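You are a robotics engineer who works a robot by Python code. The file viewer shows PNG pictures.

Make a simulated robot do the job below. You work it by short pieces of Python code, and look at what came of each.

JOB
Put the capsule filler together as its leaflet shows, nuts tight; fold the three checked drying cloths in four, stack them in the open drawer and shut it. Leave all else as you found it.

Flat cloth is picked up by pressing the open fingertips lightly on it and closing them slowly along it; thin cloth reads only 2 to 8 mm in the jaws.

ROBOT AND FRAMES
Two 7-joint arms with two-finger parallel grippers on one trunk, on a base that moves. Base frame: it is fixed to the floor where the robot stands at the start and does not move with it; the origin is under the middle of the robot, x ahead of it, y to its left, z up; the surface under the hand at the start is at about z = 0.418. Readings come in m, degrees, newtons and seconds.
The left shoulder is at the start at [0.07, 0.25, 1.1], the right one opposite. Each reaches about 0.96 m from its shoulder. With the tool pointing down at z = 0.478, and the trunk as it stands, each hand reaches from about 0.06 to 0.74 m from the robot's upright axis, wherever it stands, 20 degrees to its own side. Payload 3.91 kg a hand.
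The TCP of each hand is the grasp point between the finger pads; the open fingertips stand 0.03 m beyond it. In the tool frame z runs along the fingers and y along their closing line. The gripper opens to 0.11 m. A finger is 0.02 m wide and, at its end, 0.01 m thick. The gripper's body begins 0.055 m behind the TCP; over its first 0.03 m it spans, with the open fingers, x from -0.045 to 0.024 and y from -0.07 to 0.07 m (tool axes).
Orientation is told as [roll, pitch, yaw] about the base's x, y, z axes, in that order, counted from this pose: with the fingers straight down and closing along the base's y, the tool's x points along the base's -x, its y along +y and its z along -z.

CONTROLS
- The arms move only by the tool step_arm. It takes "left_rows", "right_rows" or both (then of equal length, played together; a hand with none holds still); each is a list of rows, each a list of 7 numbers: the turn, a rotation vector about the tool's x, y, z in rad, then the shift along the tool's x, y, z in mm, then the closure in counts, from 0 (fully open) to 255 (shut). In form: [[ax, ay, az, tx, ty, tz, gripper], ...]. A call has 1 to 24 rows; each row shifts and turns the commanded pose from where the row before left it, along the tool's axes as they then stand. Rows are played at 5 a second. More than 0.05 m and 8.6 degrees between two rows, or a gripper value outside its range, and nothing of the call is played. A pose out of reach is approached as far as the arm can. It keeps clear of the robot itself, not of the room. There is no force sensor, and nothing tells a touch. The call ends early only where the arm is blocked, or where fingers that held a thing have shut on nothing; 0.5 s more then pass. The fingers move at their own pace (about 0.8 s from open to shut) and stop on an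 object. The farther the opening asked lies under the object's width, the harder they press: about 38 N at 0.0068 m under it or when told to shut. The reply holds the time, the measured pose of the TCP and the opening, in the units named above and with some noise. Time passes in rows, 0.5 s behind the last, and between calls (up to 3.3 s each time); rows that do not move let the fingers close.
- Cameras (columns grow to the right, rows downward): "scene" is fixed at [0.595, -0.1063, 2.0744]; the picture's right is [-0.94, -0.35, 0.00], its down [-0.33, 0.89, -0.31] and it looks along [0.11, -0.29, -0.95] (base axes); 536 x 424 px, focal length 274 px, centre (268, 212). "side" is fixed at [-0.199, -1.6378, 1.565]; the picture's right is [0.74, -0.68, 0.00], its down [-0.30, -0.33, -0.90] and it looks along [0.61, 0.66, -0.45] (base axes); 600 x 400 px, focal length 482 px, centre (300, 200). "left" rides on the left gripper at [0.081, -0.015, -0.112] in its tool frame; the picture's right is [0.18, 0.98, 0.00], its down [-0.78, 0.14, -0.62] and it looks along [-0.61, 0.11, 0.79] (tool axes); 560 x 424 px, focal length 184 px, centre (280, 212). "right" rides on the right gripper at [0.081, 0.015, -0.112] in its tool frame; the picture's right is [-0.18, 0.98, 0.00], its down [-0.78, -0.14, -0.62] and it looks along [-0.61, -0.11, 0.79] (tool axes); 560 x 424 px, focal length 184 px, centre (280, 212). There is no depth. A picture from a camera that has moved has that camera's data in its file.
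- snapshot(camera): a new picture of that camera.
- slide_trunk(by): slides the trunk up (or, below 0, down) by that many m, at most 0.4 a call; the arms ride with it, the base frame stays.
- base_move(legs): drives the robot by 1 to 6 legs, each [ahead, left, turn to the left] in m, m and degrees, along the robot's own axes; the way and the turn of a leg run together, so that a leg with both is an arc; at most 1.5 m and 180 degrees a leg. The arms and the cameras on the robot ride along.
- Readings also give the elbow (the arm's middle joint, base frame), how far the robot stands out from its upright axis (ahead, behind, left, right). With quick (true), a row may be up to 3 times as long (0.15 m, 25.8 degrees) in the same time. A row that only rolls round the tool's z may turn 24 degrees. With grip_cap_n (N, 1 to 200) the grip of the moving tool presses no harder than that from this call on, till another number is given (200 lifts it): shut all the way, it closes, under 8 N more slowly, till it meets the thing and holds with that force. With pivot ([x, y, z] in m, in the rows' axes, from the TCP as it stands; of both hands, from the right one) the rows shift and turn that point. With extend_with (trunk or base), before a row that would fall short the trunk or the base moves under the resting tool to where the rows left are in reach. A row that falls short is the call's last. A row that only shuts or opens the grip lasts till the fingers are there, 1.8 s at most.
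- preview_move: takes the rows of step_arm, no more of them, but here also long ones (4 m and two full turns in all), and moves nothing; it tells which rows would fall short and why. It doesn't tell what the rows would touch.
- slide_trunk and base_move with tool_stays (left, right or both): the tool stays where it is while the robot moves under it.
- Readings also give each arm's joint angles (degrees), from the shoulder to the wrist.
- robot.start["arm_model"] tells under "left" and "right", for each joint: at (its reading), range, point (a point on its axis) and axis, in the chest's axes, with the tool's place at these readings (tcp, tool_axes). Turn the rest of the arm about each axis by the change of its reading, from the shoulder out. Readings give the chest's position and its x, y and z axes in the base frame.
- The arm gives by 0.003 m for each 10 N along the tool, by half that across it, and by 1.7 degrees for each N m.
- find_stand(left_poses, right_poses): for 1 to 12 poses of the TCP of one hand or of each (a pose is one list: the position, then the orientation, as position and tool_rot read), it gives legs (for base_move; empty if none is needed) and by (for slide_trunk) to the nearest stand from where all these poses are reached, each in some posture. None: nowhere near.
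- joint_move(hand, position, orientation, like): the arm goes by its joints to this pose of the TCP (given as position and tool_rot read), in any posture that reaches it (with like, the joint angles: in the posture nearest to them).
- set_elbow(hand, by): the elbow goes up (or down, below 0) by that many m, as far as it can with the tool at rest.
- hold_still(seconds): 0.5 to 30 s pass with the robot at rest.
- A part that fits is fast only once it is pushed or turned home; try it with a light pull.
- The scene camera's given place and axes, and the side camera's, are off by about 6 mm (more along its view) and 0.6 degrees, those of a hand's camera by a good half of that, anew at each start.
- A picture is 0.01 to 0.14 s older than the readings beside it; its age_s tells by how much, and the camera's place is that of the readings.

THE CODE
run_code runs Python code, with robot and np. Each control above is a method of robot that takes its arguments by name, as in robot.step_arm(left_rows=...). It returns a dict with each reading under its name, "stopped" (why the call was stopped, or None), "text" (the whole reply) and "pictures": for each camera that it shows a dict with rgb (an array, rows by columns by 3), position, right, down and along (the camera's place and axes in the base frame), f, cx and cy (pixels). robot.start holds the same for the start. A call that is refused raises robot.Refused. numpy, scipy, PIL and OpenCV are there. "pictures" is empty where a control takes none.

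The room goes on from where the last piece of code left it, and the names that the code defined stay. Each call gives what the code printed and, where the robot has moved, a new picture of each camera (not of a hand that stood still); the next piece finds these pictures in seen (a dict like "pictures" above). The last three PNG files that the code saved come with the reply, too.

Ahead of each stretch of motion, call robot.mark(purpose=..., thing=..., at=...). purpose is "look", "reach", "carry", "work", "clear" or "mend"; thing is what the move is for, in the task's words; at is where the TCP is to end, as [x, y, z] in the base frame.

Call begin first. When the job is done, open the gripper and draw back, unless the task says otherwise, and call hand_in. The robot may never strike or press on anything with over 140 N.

Request:
begin()

```text
The code runs in /workdir/runs/start0.
time_s: 0.0
left_position: [0.5363, 0.3303, 0.6263]
left_tool_rot: [0.1, 0.3, 0.2]
left_gripper_width: 0.1101
left_joint angles: [23.1, 40.7, -35.7, 95.3, 45.7, -92.0, 30.2]
left_elbow: [0.2071, 0.502, 0.8209]
right_position: [0.5727, -0.0955, 0.5889]
right_tool_rot: [-0.3, -0.3, 0.2]
right_gripper_width: 0.1101
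right_joint angles: [39.8, 19.9, -62.1, 81.0, 43.0, -87.2, 49.9]
right_elbow: [0.322, -0.37, 0.8131]
trunk travel left (down, up): [-0.535, 0.405]
robot x, y, heading: [-0.0023, 0.0041, -0.2]
stands out: [0.62, 0.29, 0.59, 0.45]
chest position: [0.0038, 0.0008, 1.0996]
chest axes: [[1.0, 0.0, -0.0035], [0.0, 1.0, -0.0008], [0.0035, 0.0008, 1.0]]
at 0 s; pictures: scene, right, left, side
```

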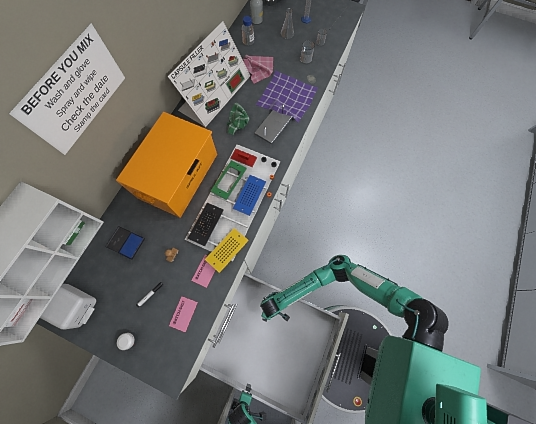

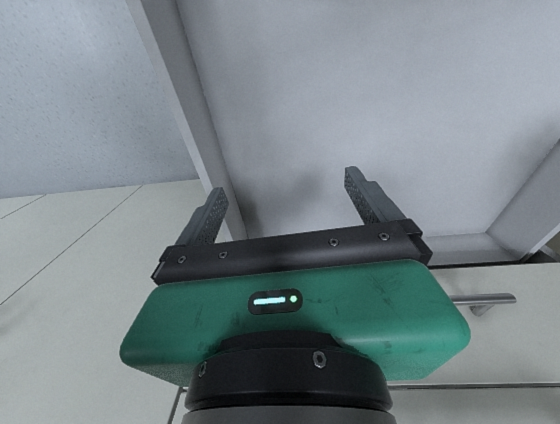

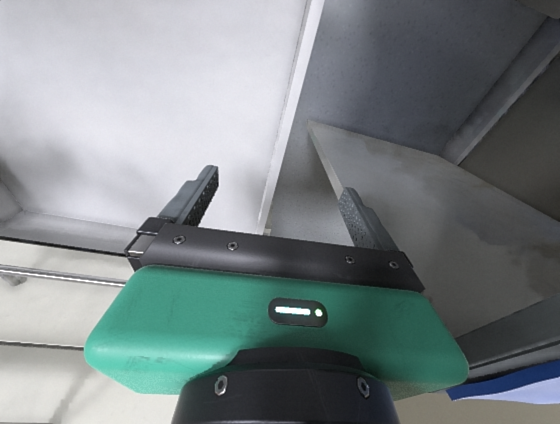

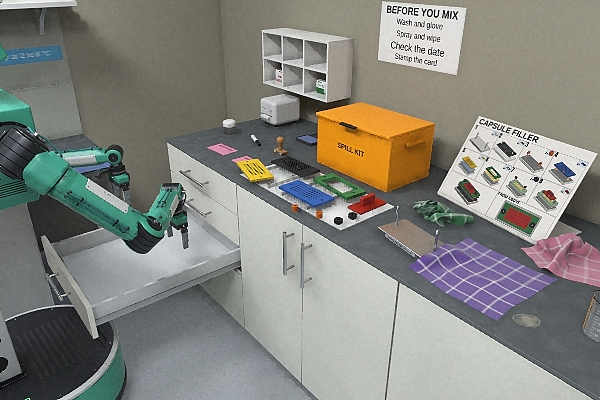

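```python
from PIL import Image
import cv2, json
print({k:(v if k not in('pictures',) else list(v.keys())) for k,v in robot.start.items()})
P=robot.start['pictures']
def up(img,box,s,name):
    im=Image.fromarray(np.asarray(img).astype(np.uint8)).crop(box)
    im=im.resize((int(im.width*s),int(im.height*s)),Image.LANCZOS); im.save(name)
up(P['side']['rgb'],(430,100,600,260),6,'a.png')
up(P['side']['rgb'],(220,130,460,280),5,'b.png')
up(P['scene']['rgb'],(150,0,350,290),4,'c.png')
for k in P: print(k,{a:b for a,b in P[k].items() if a!='rgb'})
```

```text
{'stopped': None, 'text': 'time_s: 0.0\nleft_position: [0.5363, 0.3303, 0.6263]\nleft_tool_rot: [0.1, 0.3, 0.2]\nleft_gripper_width: 0.1101\nleft_joint angles: [23.1, 40.7, -35.7, 95.3, 45.7, -92.0, 30.2]\nleft_elbow: [0.2071, 0.502, 0.8209]\nright_position: [0.5727, -0.0955, 0.5889]\nright_tool_rot: [-0.3, -0.3, 0.2]\nright_gripper_width: 0.1101\nright_joint angles: [39.8, 19.9, -62.1, 81.0, 43.0, -87.2, 49.9]\nright_elbow: [0.322, -0.37, 0.8131]\ntrunk travel left (down, up): [-0.535, 0.405]\nrobot x, y, heading: [-0.0023, 0.0041, -0.2]\nstands out: [0.62, 0.29, 0.59, 0.45]\nchest position: [0.0038, 0.0008, 1.0996]\nchest axes: [[1.0, 0.0, -0.0035], [0.0, 1.0, -0.0008], [0.0035, 0.0008, 1.0]]', 'time_s': 0.0, 'left_position': [0.5363, 0.3303, 0.6263], 'left_tool_rot': [0.1, 0.3, 0.2], 'left_gripper_width': 0.1101, 'left_joint angles': [23.1, 40.7, -35.7, 95.3, 45.7, -92.0, 30.2], 'left_elbow': [0.2071, 0.502, 0.8209], 'right_position': [0.5727, -0.0955, 0.5889], 'right_tool_rot': [-0.3, -0.3, 0.2], 'right_gripper_width': 0.1101, 'right_joint angles': [39.8, 19.9, -62.1, 81.0, 43.0, -87.2, 49.9], 'right_elbow': [0.322, -0.37, 0.8131], 'trunk travel left (down, up)': [-0.535, 0.405], 'robot x, y, heading': [-0.0023, 0.0041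, -0.2], 'stands out': [0.62, 0.29, 0.59, 0.45], 'chest position': [0.0038, 0.0008, 1.0996], 'chest axes': [[1.0, 0.0, -0.0035], [0.0, 1.0, -0.0008], [0.0035, 0.0008, 1.0]], 'pictures': ['scene', 'right', 'left', 'side'], 'arm_model': {'left': {'at': [23.08, 40.74, -35.66, 95.29, 45.73, -92.04, 30.19], 'range': [[-66.0, 170.0], [-23.0, 147.0], [-147.0, 147.0], [2.0, 144.0], [-164.0, 164.0], [-115.0, 115.0], [-172.0, 172.0]], 'point': [[0.0662, 0.1736, 0.0007], [0.0662, 0.2492, 0.0008], [0.1021, 0.3275, -0.0827], [0.2039, 0.5016, -0.278], [0.314, 0.4546, -0.2877], [0.5317, 0.3288, -0.2787], [0.5318, 0.3289, -0.3337]], 'axis': [[0.0, -1.0, -0.0008], [0.9186, -0.0003, 0.3953], [-0.2995, -0.6532, 0.6955], [-0.3259, -0.6151, -0.718], [-0.8653, 0.5, -0.0356], [-0.5002, -0.8659, -0.0033], [-0.0017, -0.0029, 1.0]], 'slides': [False, False, False, False, False, False, False], 'tcp': [0.532, 0.3293, -0.4687], 'tool_axes': [[-1.0, -0.0031, -0.0017], [-0.0031, 1.0, 0.0028], [0.0017, 0.0029, -1.0]]}, 'right': {'at': [39.81, 19.93, -62.08, 80.98, 42.98, -87.22, 49.93], 'range': [[-66.0, 170.0], [-23.0, 147.0], [-147.0, 147.0], [2.0, 144.0], [-164.0, 164.0], [-115.0, 115.0], [-172.0, 172.0]], 'point': [[0.0662, -0.1752, 0.0004], [0.0662, -0.2508, 0.0004], [0.1387, -0.2917, -0.0861], [0.319, -0.3704, -0.2863], [0.405, -0.2889, -0.3059], [0.5661, -0.0959, -0.3167], [0.5668, -0.0961, -0.3717]], 'axis': [[0.0, -1.0, -0.0008], [-0.7659, 0.0005, -0.6429], [0.6044, -0.3404, -0.7203], [0.5742, -0.4407, 0.69], [0.6402, 0.767, -0.0429], [0.768, -0.6404, 0.0123], [0.0131, -0.0035, -0.9999]], 'slides': [False, False, False, False, False, False, False], 'tcp': [0.5685, -0.0966, -0.5066], 'tool_axes': [[-0.9999, -0.0043, -0.0131], [-0.0043, 1.0, -0.0036], [0.0131, -0.0035, -0.9999]]}}}
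scene {'position': array([ 0.595 , -0.1063,  2.0744]), 'right': array([-0.9379, -0.3468,  0.    ]), 'down': array([-0.33  ,  0.8925, -0.3075]), 'along': array([ 0.1066, -0.2884, -0.9515]), 'f': 273.6, 'cx': 268.0, 'cy': 212.0, 'age_s': 0.036}
right {'position': array([ 0.4908, -0.0813,  0.6998]), 'right': array([ 0.1745,  0.9846, -0.0061]), 'down': array([ 0.773 , -0.1332,  0.6202]), 'along': array([ 0.6098, -0.1129, -0.7845]), 'f': 183.7, 'cx': 280.0, 'cy': 212.0, 'age_s': 0.023}
left {'position': array([0.4565, 0.3155, 0.7395]), 'right': array([-1.809e-01,  9.835e-01,  8.000e-04]), 'down': array([0.7792, 0.1429, 0.6103]), 'along': array([ 0.6002,  0.1111, -0.7921]), 'f': 183.7, 'cx': 280.0, 'cy': 212.0, 'age_s': 0.04}
side {'position': array([-0.199 , -1.6378,  1.565 ]), 'right': array([ 0.7354, -0.6777,  0.    ]), 'down': array([-0.3022, -0.328 , -0.895 ]), 'along': array([ 0.6066,  0.6582, -0.446 ]), 'f': 482.2, 'cx': 300.0, 'cy': 200.0, 'age_s': 0.042}
at 0 s; pictures: a.png, b.png, c.png
```

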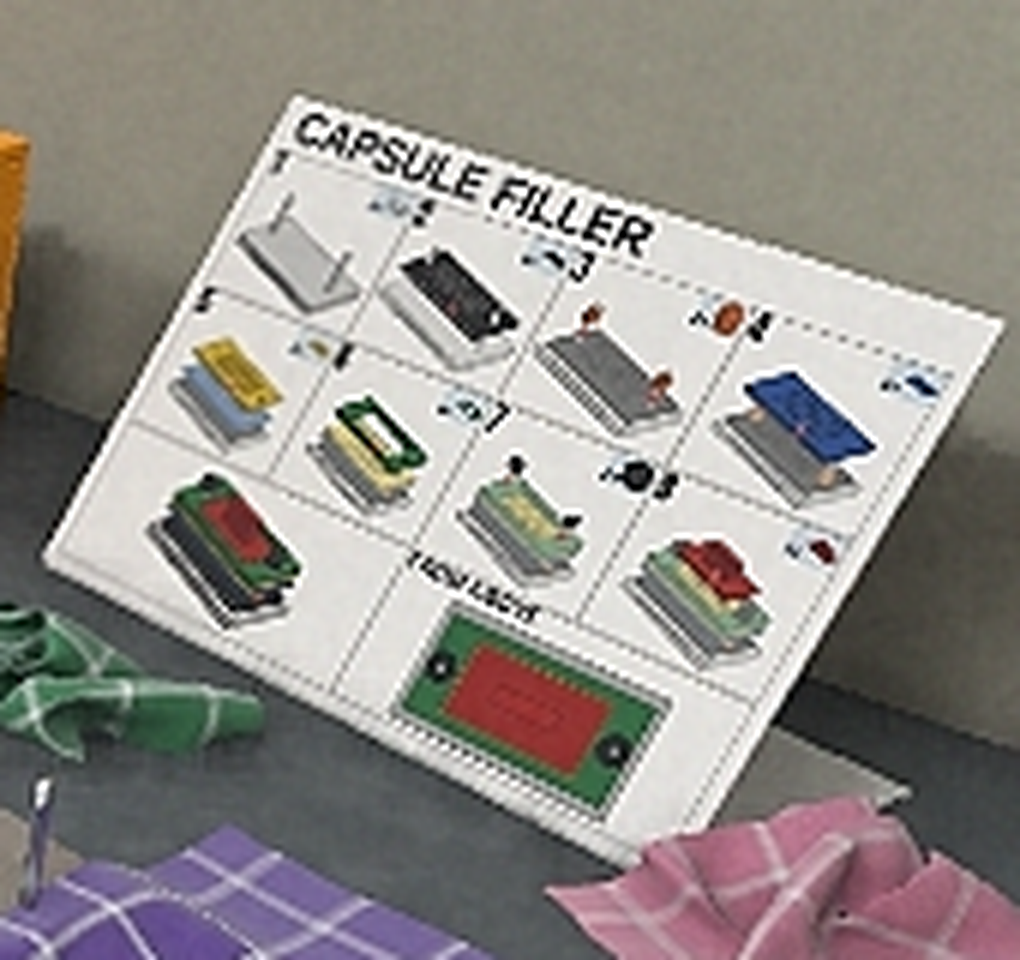

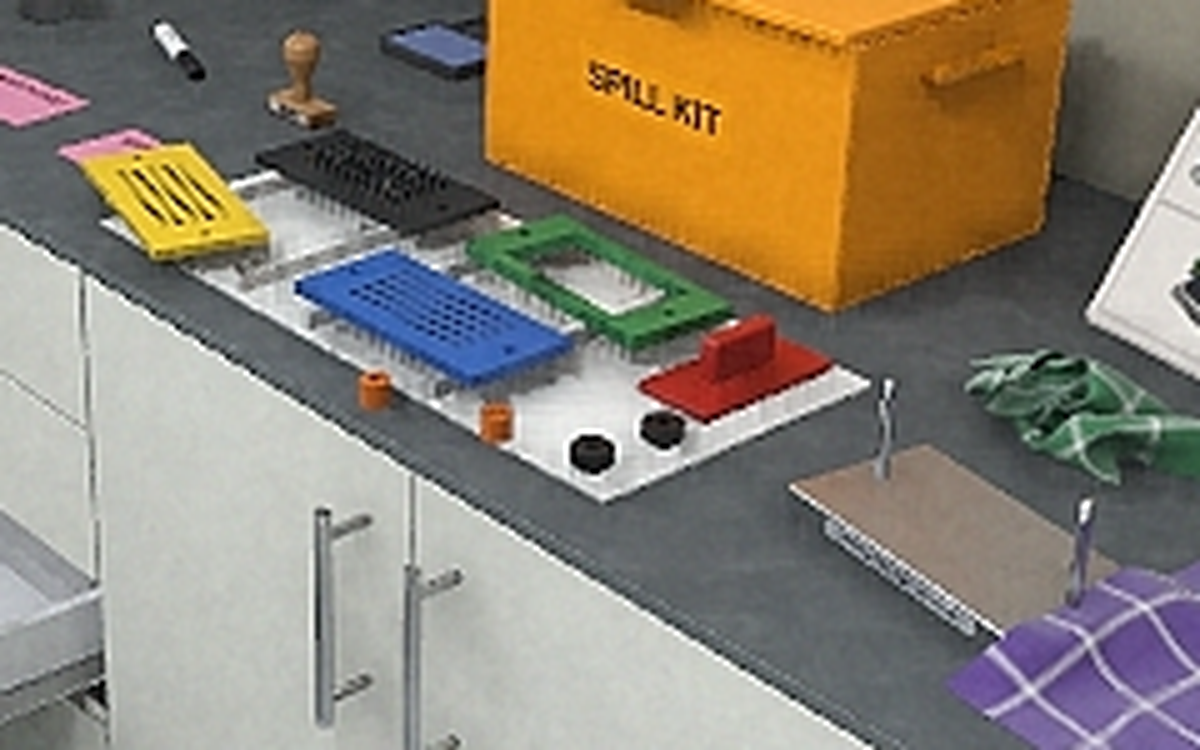

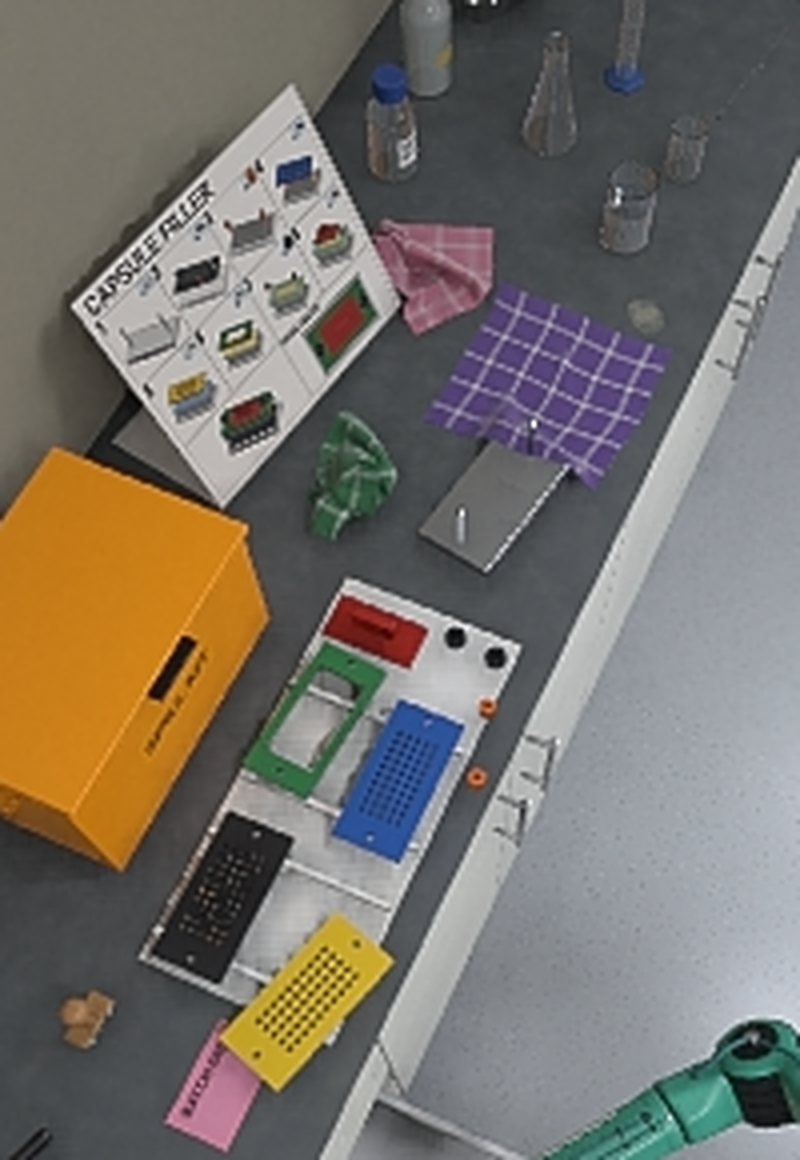

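```python
def avg(cam,n=8):
    L=[robot.snapshot(camera=cam)['pictures'][cam] for i in range(n)]
    p=dict(L[-1]); p['rgb']=np.mean([l['rgb'].astype(float) for l in L],0)
    return p
def ray(p,u,v):
    d=p['along']+p['right']*(u-p['cx'])/p['f']+p['down']*(v-p['cy'])/p['f']
    return np.array(p['position']),d/np.linalg.norm(d)
def onz(p,u,v,z):
    o,d=ray(p,u,v); return o+d*(z-o[2])/d[2]
def proj(p,X):
    r=np.array(X)-p['position']; w=r@p['along']
    return np.array([p['cx']+p['f']*(r@p['right'])/w, p['cy']+p['f']*(r@p['down'])/w]).T
def tri(*obs):
    A=np.zeros((3,3));b=np.zeros(3);R=[]
    for p,u,v in obs:
        o,d=ray(p,u,v); M=np.eye(3)-np.outer(d,d); A+=M; b+=M@o; R.append((o,M))
    X=np.linalg.solve(A,b)
    return X,[round(float(np.linalg.norm(M@(X-o))),4) for o,M in R]
np.set_printoptions(precision=4,suppress=True)
S0=avg('scene',12); D0=avg('side',12)
def crop(p,box,s,name,grid=10,gamma=1.0,marks=None):
    from PIL import ImageDraw
    a=np.clip(np.asarray(p['rgb'] if isinstance(p,dict) else p,dtype=float),0,255)
    a=255*(a/255)**gamma
    im=Image.fromarray(a.astype(np.uint8)).crop(box)
    im=im.resize((int(im.width*s),int(im.height*s)),Image.BICUBIC)
    d=ImageDraw.Draw(im)
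    if grid:
        for x in range((box[0]//grid+1)*grid,box[2],grid):
            X=(x+0.5-box[0])*s; d.line([X,0,X,8],fill=(255,255,0)); d.text((X-8,9),str(x),fill=(255,255,0))
        for y in range((box[1]//grid+1)*grid,box[3],grid):
            Y=(y+0.5-box[1])*s; d.line([0,Y,8,Y],fill=(255,255,0)); d.text((10,Y-5),str(y),fill=(255,255,0))
    if marks is not None:
        for m in marks:
            X=(m[0]+0.5-box[0])*s;Y=(m[1]+0.5-box[1])*s
            d.line([X-5,Y,X+5,Y],fill=(255,0,255)); d.line([X,Y-5,X,Y+5],fill=(255,0,255))
    im.save(name)
crop(S0,(180,130,300,290),7,'a.png')
crop(D0,(225,140,405,240),7,'b.png')
crop(D0,(360,180,600,340),5,'c.png')
print(robot.snapshot(camera='scene')['text'])
```

```text
taken
at 0 s; pictures: a.png, b.png, c.png
```

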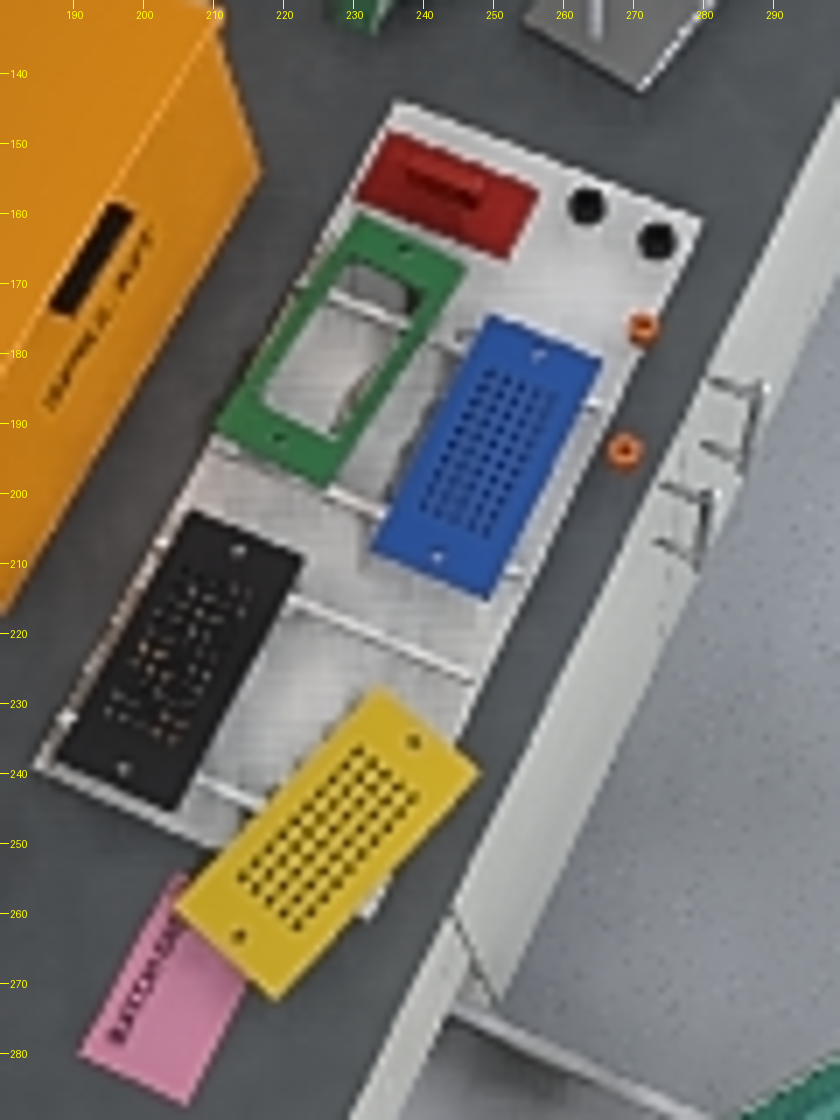

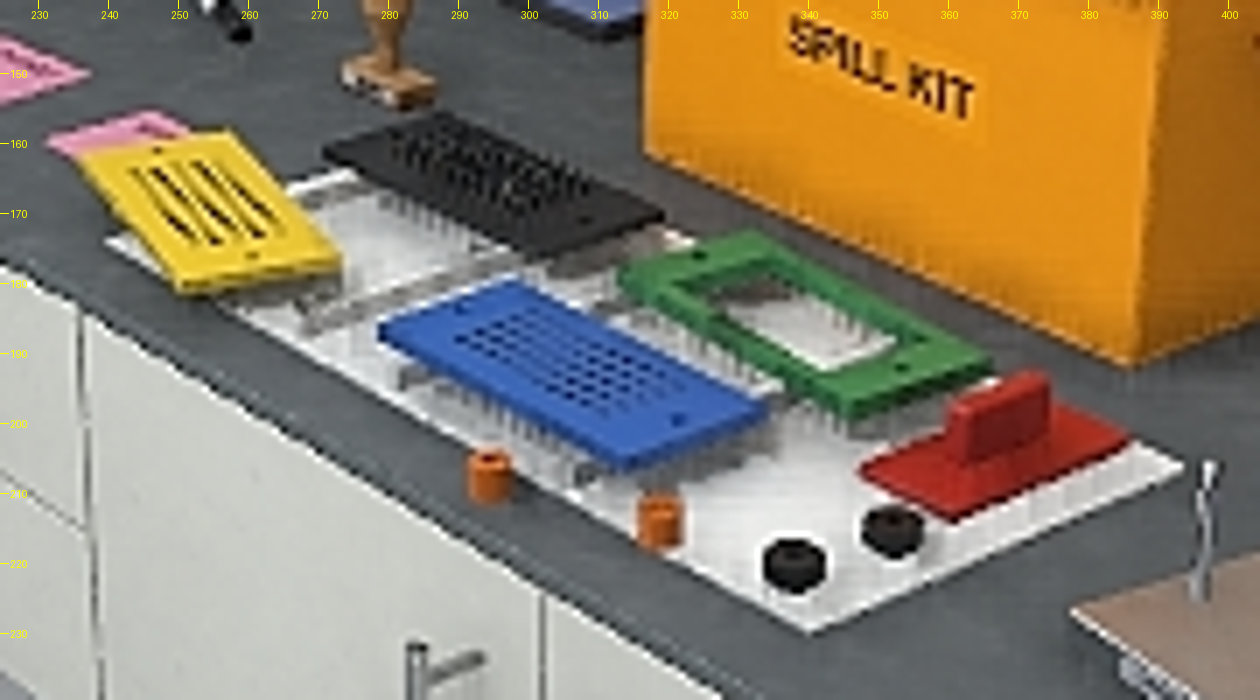

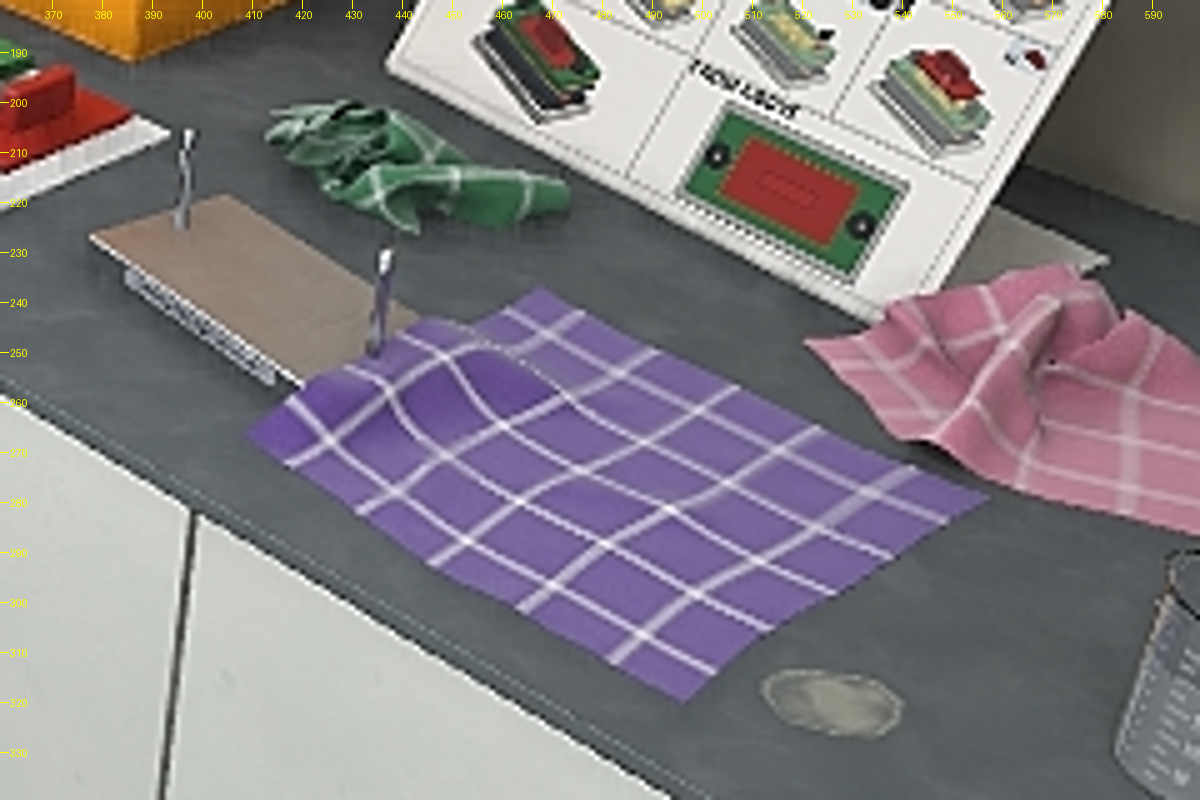

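```python
pts={
'mat_fr':((279.8,160.8),(340,230)),
'mat_br':((235.8,143.5),(394,206)),
'nutA':((273.2,163.8),(338,218.5)),
'nutB':((263.2,158.8),(352,214)),
'spA':((268.6,193.8),(294.5,205)),
'spB':((271.3,176.2),(318.7,211.5)),
'blue1':((249.6,174.3),(334.5,196.5)),
'blue2':((265.5,181),(313.5,205)),
'blue3':((249,215.3),(278.5,186)),
'blue4':((232.2,208),(298,179)),
'bluehole1':((256.4,180.1),(321.5,199.5)),
'bluehole2':((241.9,209),(290.5,183.6)),
'yhole1':((238.6,235.4),(260.4,176)),
'yhole2':((213.6,263.2),(247,161)),
'ghole1':((237.3,165),(353.4,192)),
'ghole2':((219.3,192),(324.3,176)),
'khole1':((213.4,208),(308,170.8)),
'base_fl':((271,142.3),(377.5,226.8)),
'base_bl':((254.3,132.3),(404.5,218)),
'pink1':((205.9,287.3),(224,155)),
}
for k,(a,b) in pts.items():
    print(k,*tri((S0,*a),(D0,*b)))
crop(S0,(215,40,335,150),9,'a.png')
crop(S0,(180,240,400,424),5,'b.png')
crop(D0,(0,130,270,400),4,'c.png')
```

```text
mat_fr [ 0.7738 -0.7679  0.8145] [0.0018, 0.0018]
mat_br [ 1.0249 -0.7829  0.8164] [0.0013, 0.0013]
nutA [ 0.7986 -0.7329  0.8311] [0.0001, 0.0001]
nutB [ 0.8557 -0.7419  0.8303] [0.0006, 0.0006]
spA [ 0.7622 -0.5704  0.8314] [0.002, 0.002]
spB [ 0.7828 -0.6627  0.8348] [0.0006, 0.0006]
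blue1 [ 0.8869 -0.6323  0.843 ] [0.0005, 0.0005]
blue2 [ 0.7983 -0.625   0.8397] [0.0026, 0.0026]
blue3 [ 0.8098 -0.4327  0.8397] [0.0023, 0.0023]
blue4 [ 0.8983 -0.4385  0.8422] [0.0016, 0.0016]
bluehole1 [ 0.8435 -0.6149  0.8404] [0.0008, 0.0008]
bluehole2 [ 0.8525 -0.4495  0.8417] [0.0024, 0.0024]
yhole1 [ 0.8166 -0.324   0.8425] [0.0047, 0.0047]
yhole2 [ 0.8729 -0.1676  0.8414] [0.0054, 0.0054]
ghole1 [ 0.9604 -0.6555  0.8456] [0.0021, 0.0021]
ghole2 [ 0.9857 -0.4902  0.8458] [0.0033, 0.0033]
khole1 [ 0.981  -0.4067  0.8419] [0.003, 0.003]
base_fl [ 0.8529 -0.8483  0.828 ] [0.0005, 0.0005]
base_bl [ 0.956  -0.8733  0.8306] [0.0008, 0.0008]
pink1 [ 0.852  -0.0558  0.8435] [0.0164, 0.0164]
at 0 s; pictures: a.png, b.png, c.png
```

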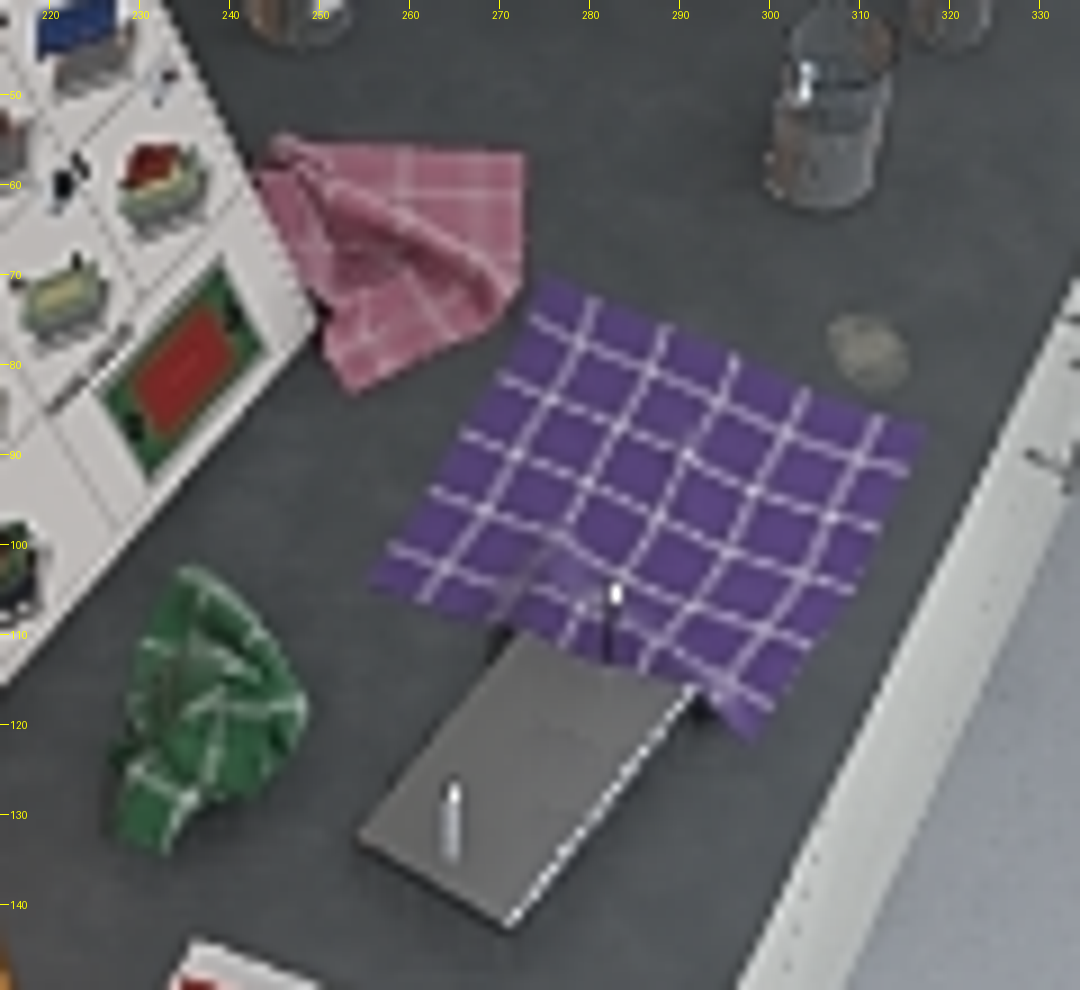

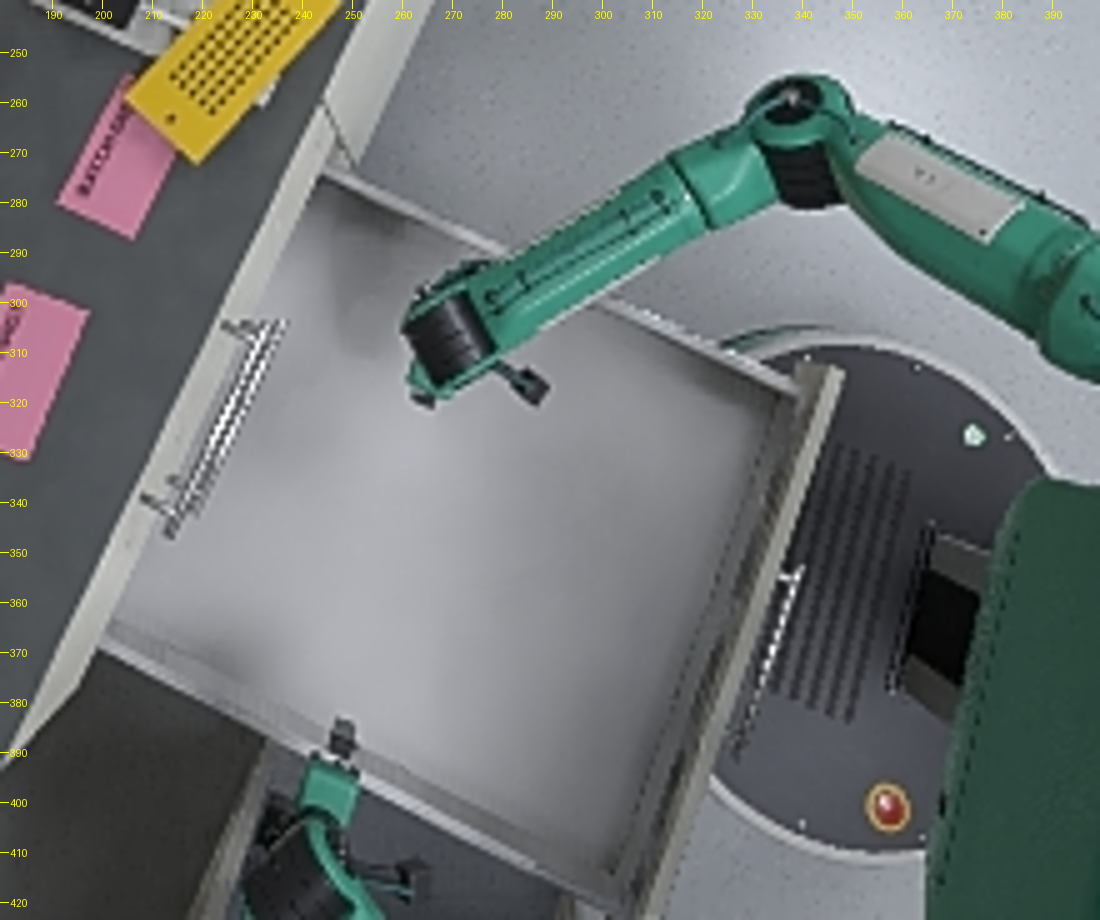

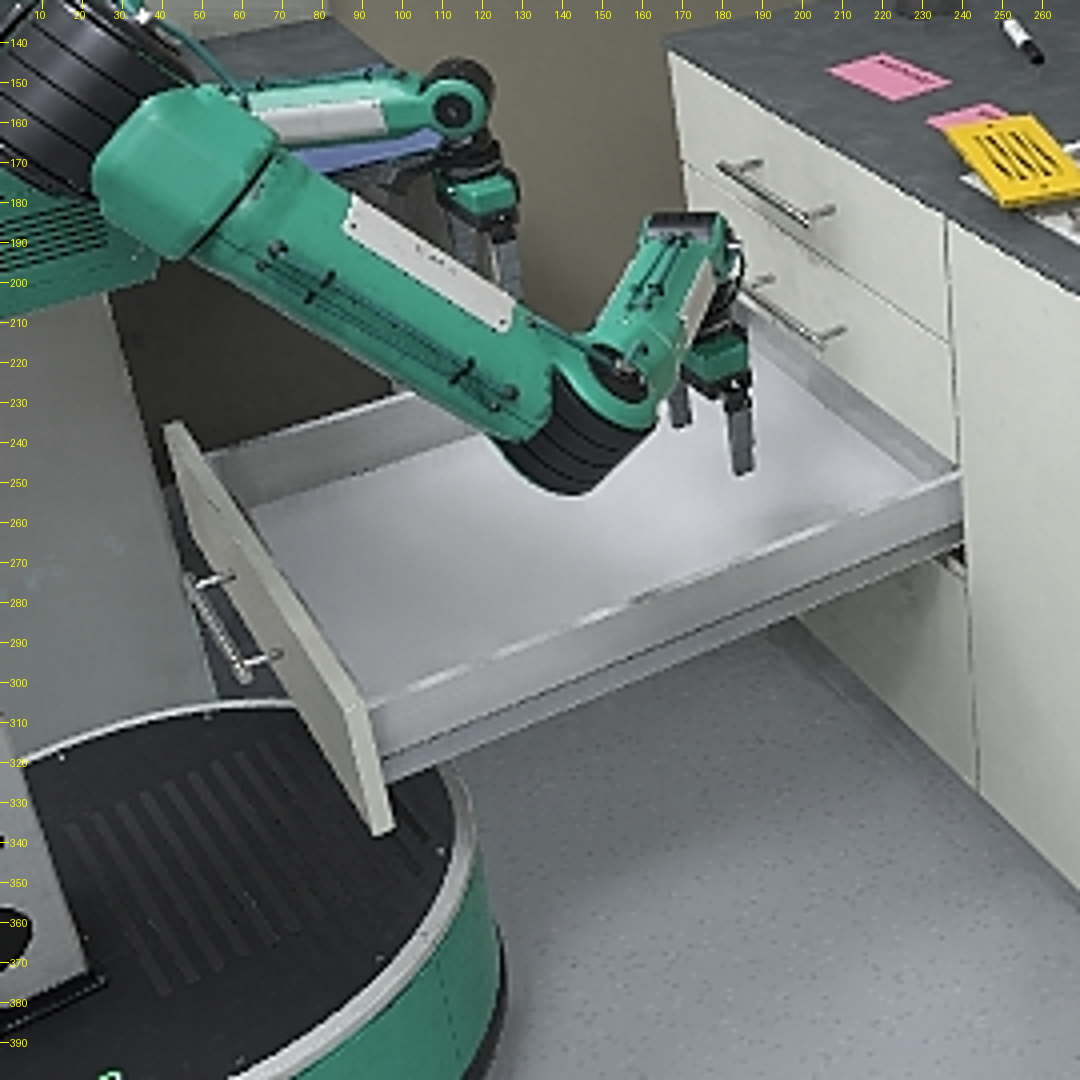

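```python
def ortho(p,x0,x1,y0,y1,z,res=0.001,name=None,grid=0.05,gamma=1.0,pts=None):
    # picture: up = +x, left = +y
    xs=np.arange(x1,x0,-res); ys=np.arange(y1,y0,-res)
    X,Y=np.meshgrid(xs,ys,indexing='ij')
    W=np.stack([X,Y,np.full_like(X,z)],-1).reshape(-1,3)
    r=W-p['position']; w=r@p['along']
    u=p['cx']+p['f']*(r@p['right'])/w; v=p['cy']+p['f']*(r@p['down'])/w
    u[w<=0]=-99
    o=cv2.remap(np.asarray(p['rgb'],np.float32),u.reshape(X.shape).astype(np.float32),v.reshape(X.shape).astype(np.float32),cv2.INTER_CUBIC)
    o=255*(np.clip(o,0,255)/255)**gamma
    if name:
        from PIL import ImageDraw
        im=Image.fromarray(o.astype(np.uint8)); d=ImageDraw.Draw(im,'RGBA')
        for x in np.arange(np.ceil(x0/grid)*grid,x1,grid):
            r_=(x1-x)/res; d.line([0,r_,im.width,r_],fill=(255,255,0,50)); d.text((2,r_-11),'%.2f'%x,fill=(255,255,0,255))
        for y in np.arange(np.ceil(y0/grid)*grid,y1,grid):
            c=(y1-y)/res; d.line([c,0,c,im.height],fill=(255,255,0,50)); d.text((c+2,2),'%.2f'%y,fill=(255,255,0,255))
        if pts is not None:
            for q in pts:
                c=(y1-q[1])/res; r_=(x1-q[0])/res
                d.line([c-6,r_,c+6,r_],fill=(0,255,255,255)); d.line([c,r_-6,c,r_+6],fill=(0,255,255,255))
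        im.save(name)
    return o
ortho(S0,0.65,1.45,-1.9,-0.6,0.813,0.001,'a.png')
ortho(D0,0.65,1.45,-1.6,-0.6,0.813,0.001,'b.png')
ortho(S0,0.65,1.45,-0.9,0.4,0.813,0.001,'c.png')
pts={
'drw_front_top_R':((348,314),(88,304)),
'drw_front_top_R2':((340,312),(85,305)),
'drw_side_back_R':((244,273.5),(239,248)),
'handleR':((339,353),(61,298)),
'handleL':((326.5,391),(46,273)),
'purple_fr':((317.3,86.8),(496.5,320)),
'purple_br':((275,70),(558,279)),
'purple_bl':((255,105),(467.5,237)),
'purple_fl':((298,122),(408.5,266)),
'post1top':((265,127),(397,205.5)),
'post2top':((283,104.5),(436.5,229.5)),
'post1bot':((264.5,134.5),(395.5,225)),
'post2bot':((282,113),(434.3,250)),
'pinkc':((253.5,83.3),(520.5,247.5)),
'leaf1':((205,127),(436,192)),
'counter_seam':((244.3,260.5),(235.5,183.5)),
}
for k,(a,b) in pts.items():
    print(k,*tri((S0,*a),(D0,*b)))
```

```text
drw_front_top_R [ 0.1642 -0.1875  0.5153] [0.006, 0.006]
drw_front_top_R2 [ 0.1803 -0.1752  0.4969] [0.0292, 0.0292]
drw_side_back_R [ 0.7766 -0.1973  0.4821] [0.003, 0.003]
handleR [0.1332 0.0177 0.439 ] [0.01, 0.01]
handleL [0.145  0.2116 0.4449] [0.0123, 0.0123]
purple_fr [ 0.7363 -1.2966  0.808 ] [0.0041, 0.0041]
purple_br [ 1.0049 -1.3279  0.8089] [0.0055, 0.0055]
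purple_bl [ 1.0245 -1.0545  0.8104] [0.0041, 0.0041]
purple_fl [ 0.7636 -1.0281  0.8133] [0.0027, 0.0027]
post1top [ 0.8977 -0.8799  0.8976] [0.0013, 0.0013]
post2top [ 0.8593 -1.0421  0.8967] [0.0029, 0.0029]
post1bot [ 0.901  -0.8801  0.8291] [0.0006, 0.0006]
post2bot [ 0.8618 -1.0424  0.8287] [0.0037, 0.0037]
pinkc [ 1.0859 -1.1908  0.8101] [0.0033, 0.0033]
leaf1 [ 1.2191 -0.8195  0.8183] [0.0003, 0.0003]
counter_seam [ 0.7592 -0.2334  0.7975] [0.0, 0.0]
at 0 s; pictures: a.png, b.png, c.png
```

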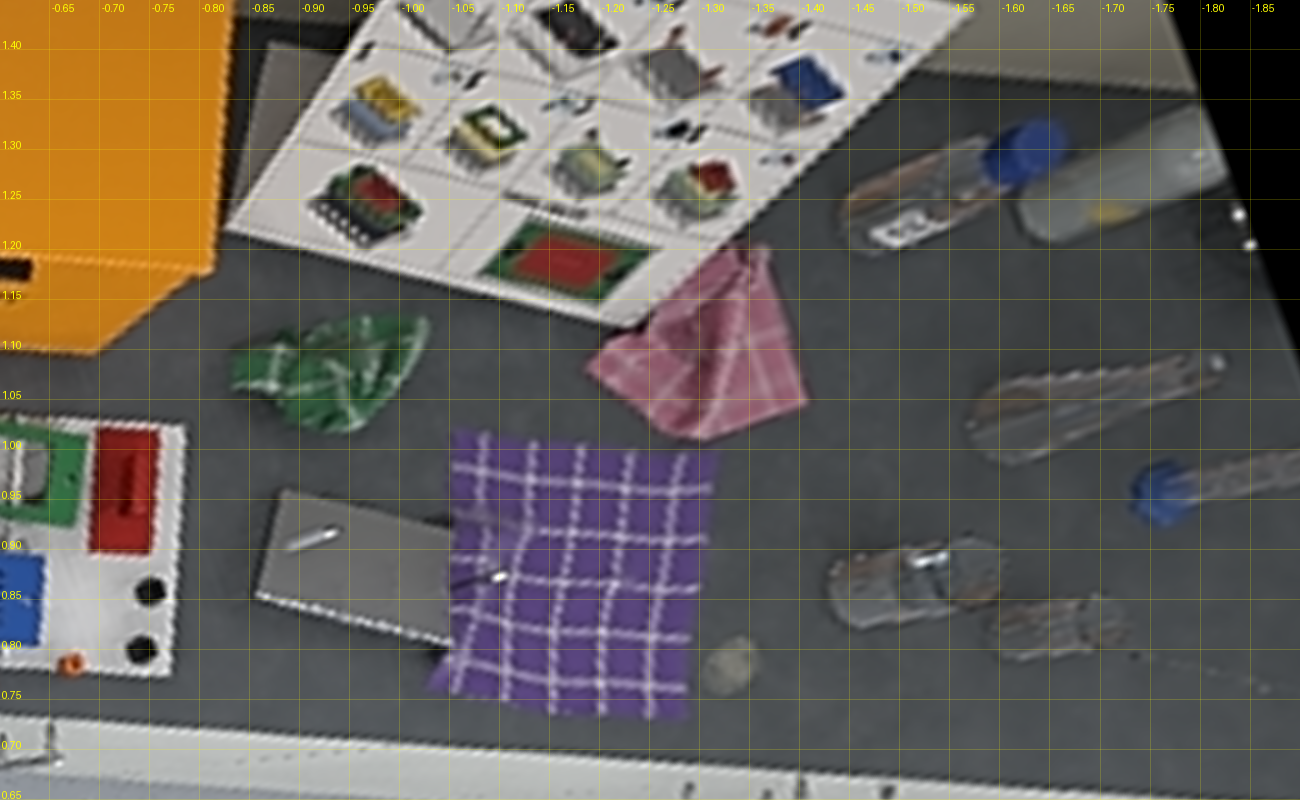

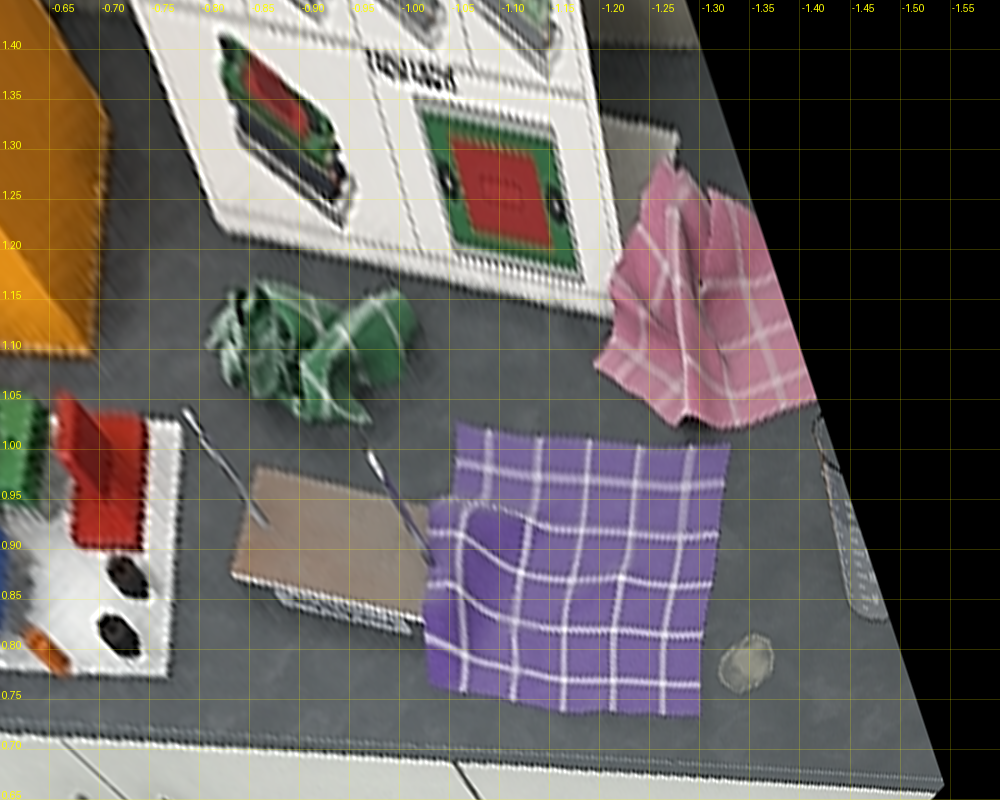

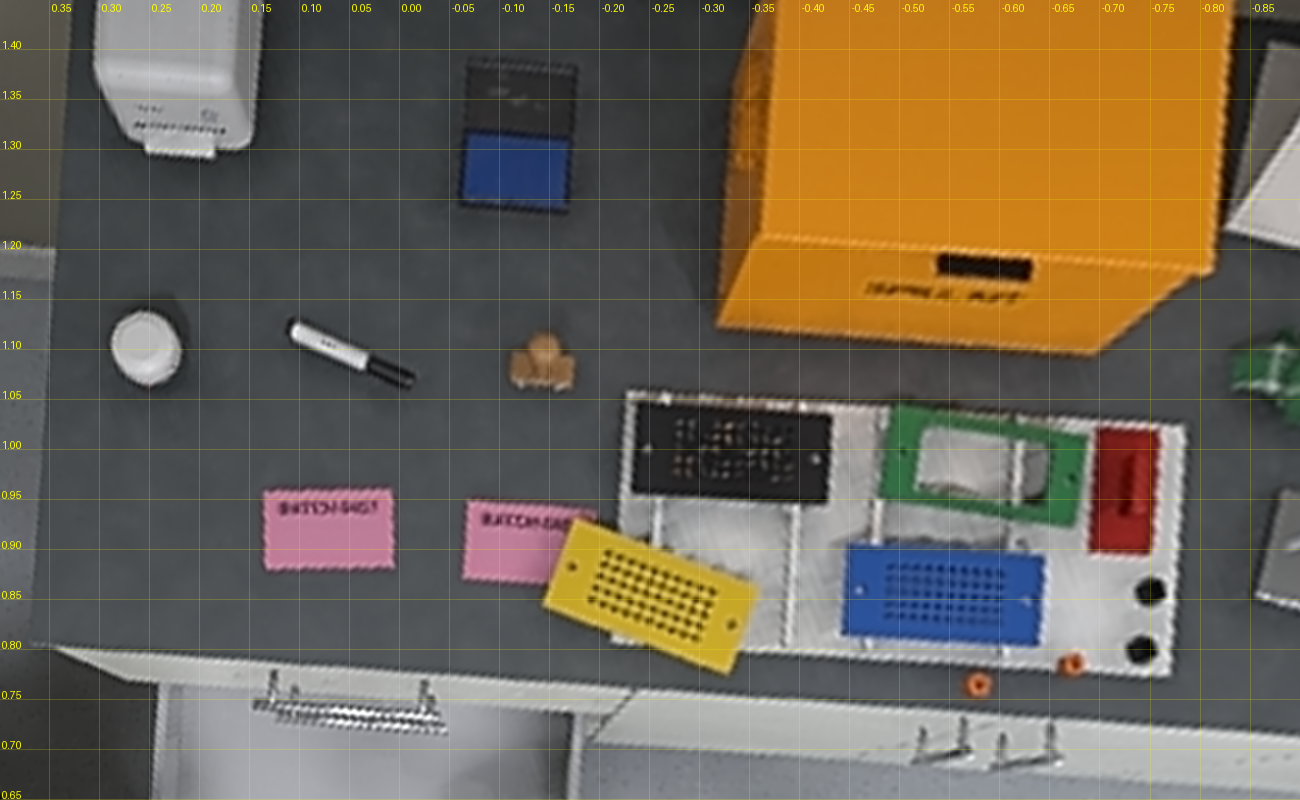

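```python
from scipy.spatial.transform import Rotation as Rot
R0=np.array([[-1.,0,0],[0,1,0],[0,0,-1]])
def rpy2R(rpy): return Rot.from_euler('xyz',rpy,degrees=True).as_matrix()@R0
def R2rpy(R): return Rot.from_matrix(R@R0.T).as_euler('xyz',degrees=True)
st=robot.start
for h in('left','right'):
    R=rpy2R(st[h+'_tool_rot']); p=np.array(st[h+'_position']); c=P[h]
    print(h,R.T@(c['position']-p),R.T@c['right'],R.T@c['down'],R.T@c['along'])
# gripper body extents
c=P['right'];R=rpy2R(st['right_tool_rot']); p=np.array(st['right_position'])
for uv in[(120,355),(470,335),(150,290),(420,260),(150,280),(432,262),(222,188),(346,167),(185,405),(392,405)]:
    o,d=ray(c,*uv); o=R.T@(o-p); d=R.T@d
    print(uv,[ (o+d*(x-o[0])/d[0]) for x in (0.01,0.024,0.035)])
r=robot.preview_move(right_rows=[[0,0,0.5,100,0,-300,0]])
print(r)
# leaflet
TL=tri((S0,168,76),(D0,478.8,115.5));TR=tri((S0,222.5,20.8),(D0,597.5,153));BL=tri((S0,205,126.5),(D0,437,192.5));BR=tri((S0,250,75.5),(D0,536.5,245))
print(TL,TR,BL,BR)
def rect(p,quad,W,H):
    M=cv2.getPerspectiveTransform(np.float32(quad),np.float32([[0,0],[W,0],[W,H],[0,H]]))
    return cv2.warpPerspective(np.float32(p['rgb']),M,(W,H),flags=cv2.INTER_CUBIC)
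D1=avg('side',30)
Image.fromarray(np.clip(rect(D1,[(478.8,115.5),(597.5,153),(536.5,245),(437,192.5)],1200,900),0,255).astype(np.uint8)).save('a.png')
print('base front',onz(S0,345,309,0.3),onz(S0,325,309.5,0.3),onz(S0,365,345,0.3),onz(S0,358,378,0.3))
print('kit',tri((S0,216.8,154),(D0,386.5,192)),tri((S0,210.5,132),(D0,390,139)),tri((S0,180,217.5),(D0,316.5,161.5)))
```

```text
left [ 0.0804 -0.0143 -0.1128] [0.1775 0.9841 0.0018] [-0.7765  0.1413 -0.6141] [-0.6047  0.1076  0.7891]
right [ 0.0813  0.0139 -0.1114] [-0.1779  0.984   0.0019] [-0.7758 -0.1391 -0.6154] [-0.6053 -0.1109  0.7883]
(120, 355) [array([ 0.01  , -0.0589, -0.0906]), array([ 0.024 , -0.0446, -0.0947]), array([ 0.035 , -0.0333, -0.0979])]
(470, 335) [array([ 0.01  ,  0.0582, -0.0908]), array([ 0.024 ,  0.0495, -0.0949]), array([ 0.035 ,  0.0427, -0.098 ])]
(150, 290) [array([ 0.01  , -0.0624, -0.0651]), array([ 0.024 , -0.0474, -0.0742]), array([ 0.035 , -0.0357, -0.0813])]
(420, 260) [array([ 0.01  ,  0.0594, -0.0639]), array([ 0.024 ,  0.0505, -0.0732]), array([ 0.035 ,  0.0435, -0.0806])]
(150, 280) [array([ 0.01  , -0.0659, -0.0594]), array([ 0.024 , -0.0503, -0.0696]), array([ 0.035 , -0.0379, -0.0777])]
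(432, 262) [array([ 0.01  ,  0.0631, -0.0654]), array([ 0.024 ,  0.0534, -0.0744]), array([ 0.035 ,  0.0459, -0.0815])]
(222, 188) [array([ 0.01  , -0.0503,  0.0268]), array([ 0.024 , -0.0377, -0.0004]), array([ 0.035 , -0.0278, -0.0217])]
(346, 167) [array([0.01  , 0.0551, 0.0284]), array([0.024 , 0.047 , 0.0009]), array([ 0.035 ,  0.0406, -0.0207])]
(185, 405) [array([ 0.01  , -0.0272, -0.1039]), array([ 0.024 , -0.0191, -0.1053]), array([ 0.035 , -0.0128, -0.1065])]
(392, 405) [array([ 0.01  ,  0.0299, -0.1047]), array([ 0.024 ,  0.0267, -0.1061]), array([ 0.035 ,  0.0243, -0.1071])]
{'stopped': None, 'text': 'every row is in reach', 'every row is in reach': '', 'pictures': {}}
(array([ 1.3595, -0.8607,  1.0806]), [0.0011, 0.0011]) (array([ 1.2667, -1.2691,  1.0779]), [0.005, 0.005]) (array([ 1.2208, -0.8229,  0.817 ]), [0.0001, 0.0001]) (array([ 1.1183, -1.2232,  0.8214]), [0.0008, 0.0008])
base front [ 0.136  -0.2227  0.3   ] [ 0.2499 -0.1775  0.3   ] [-0.0276 -0.07    0.3   ] [-0.032   0.1105  0.3   ]
kit (array([ 1.096 , -0.6935,  0.8139]), [0.0003, 0.0003]) (array([ 1.088, -0.693,  1.016]), [0.0016, 0.0016]) (array([ 1.1197, -0.3131,  0.815 ]), [0.0037, 0.0037])
at 0 s; pictures: scene, side, a.png
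```

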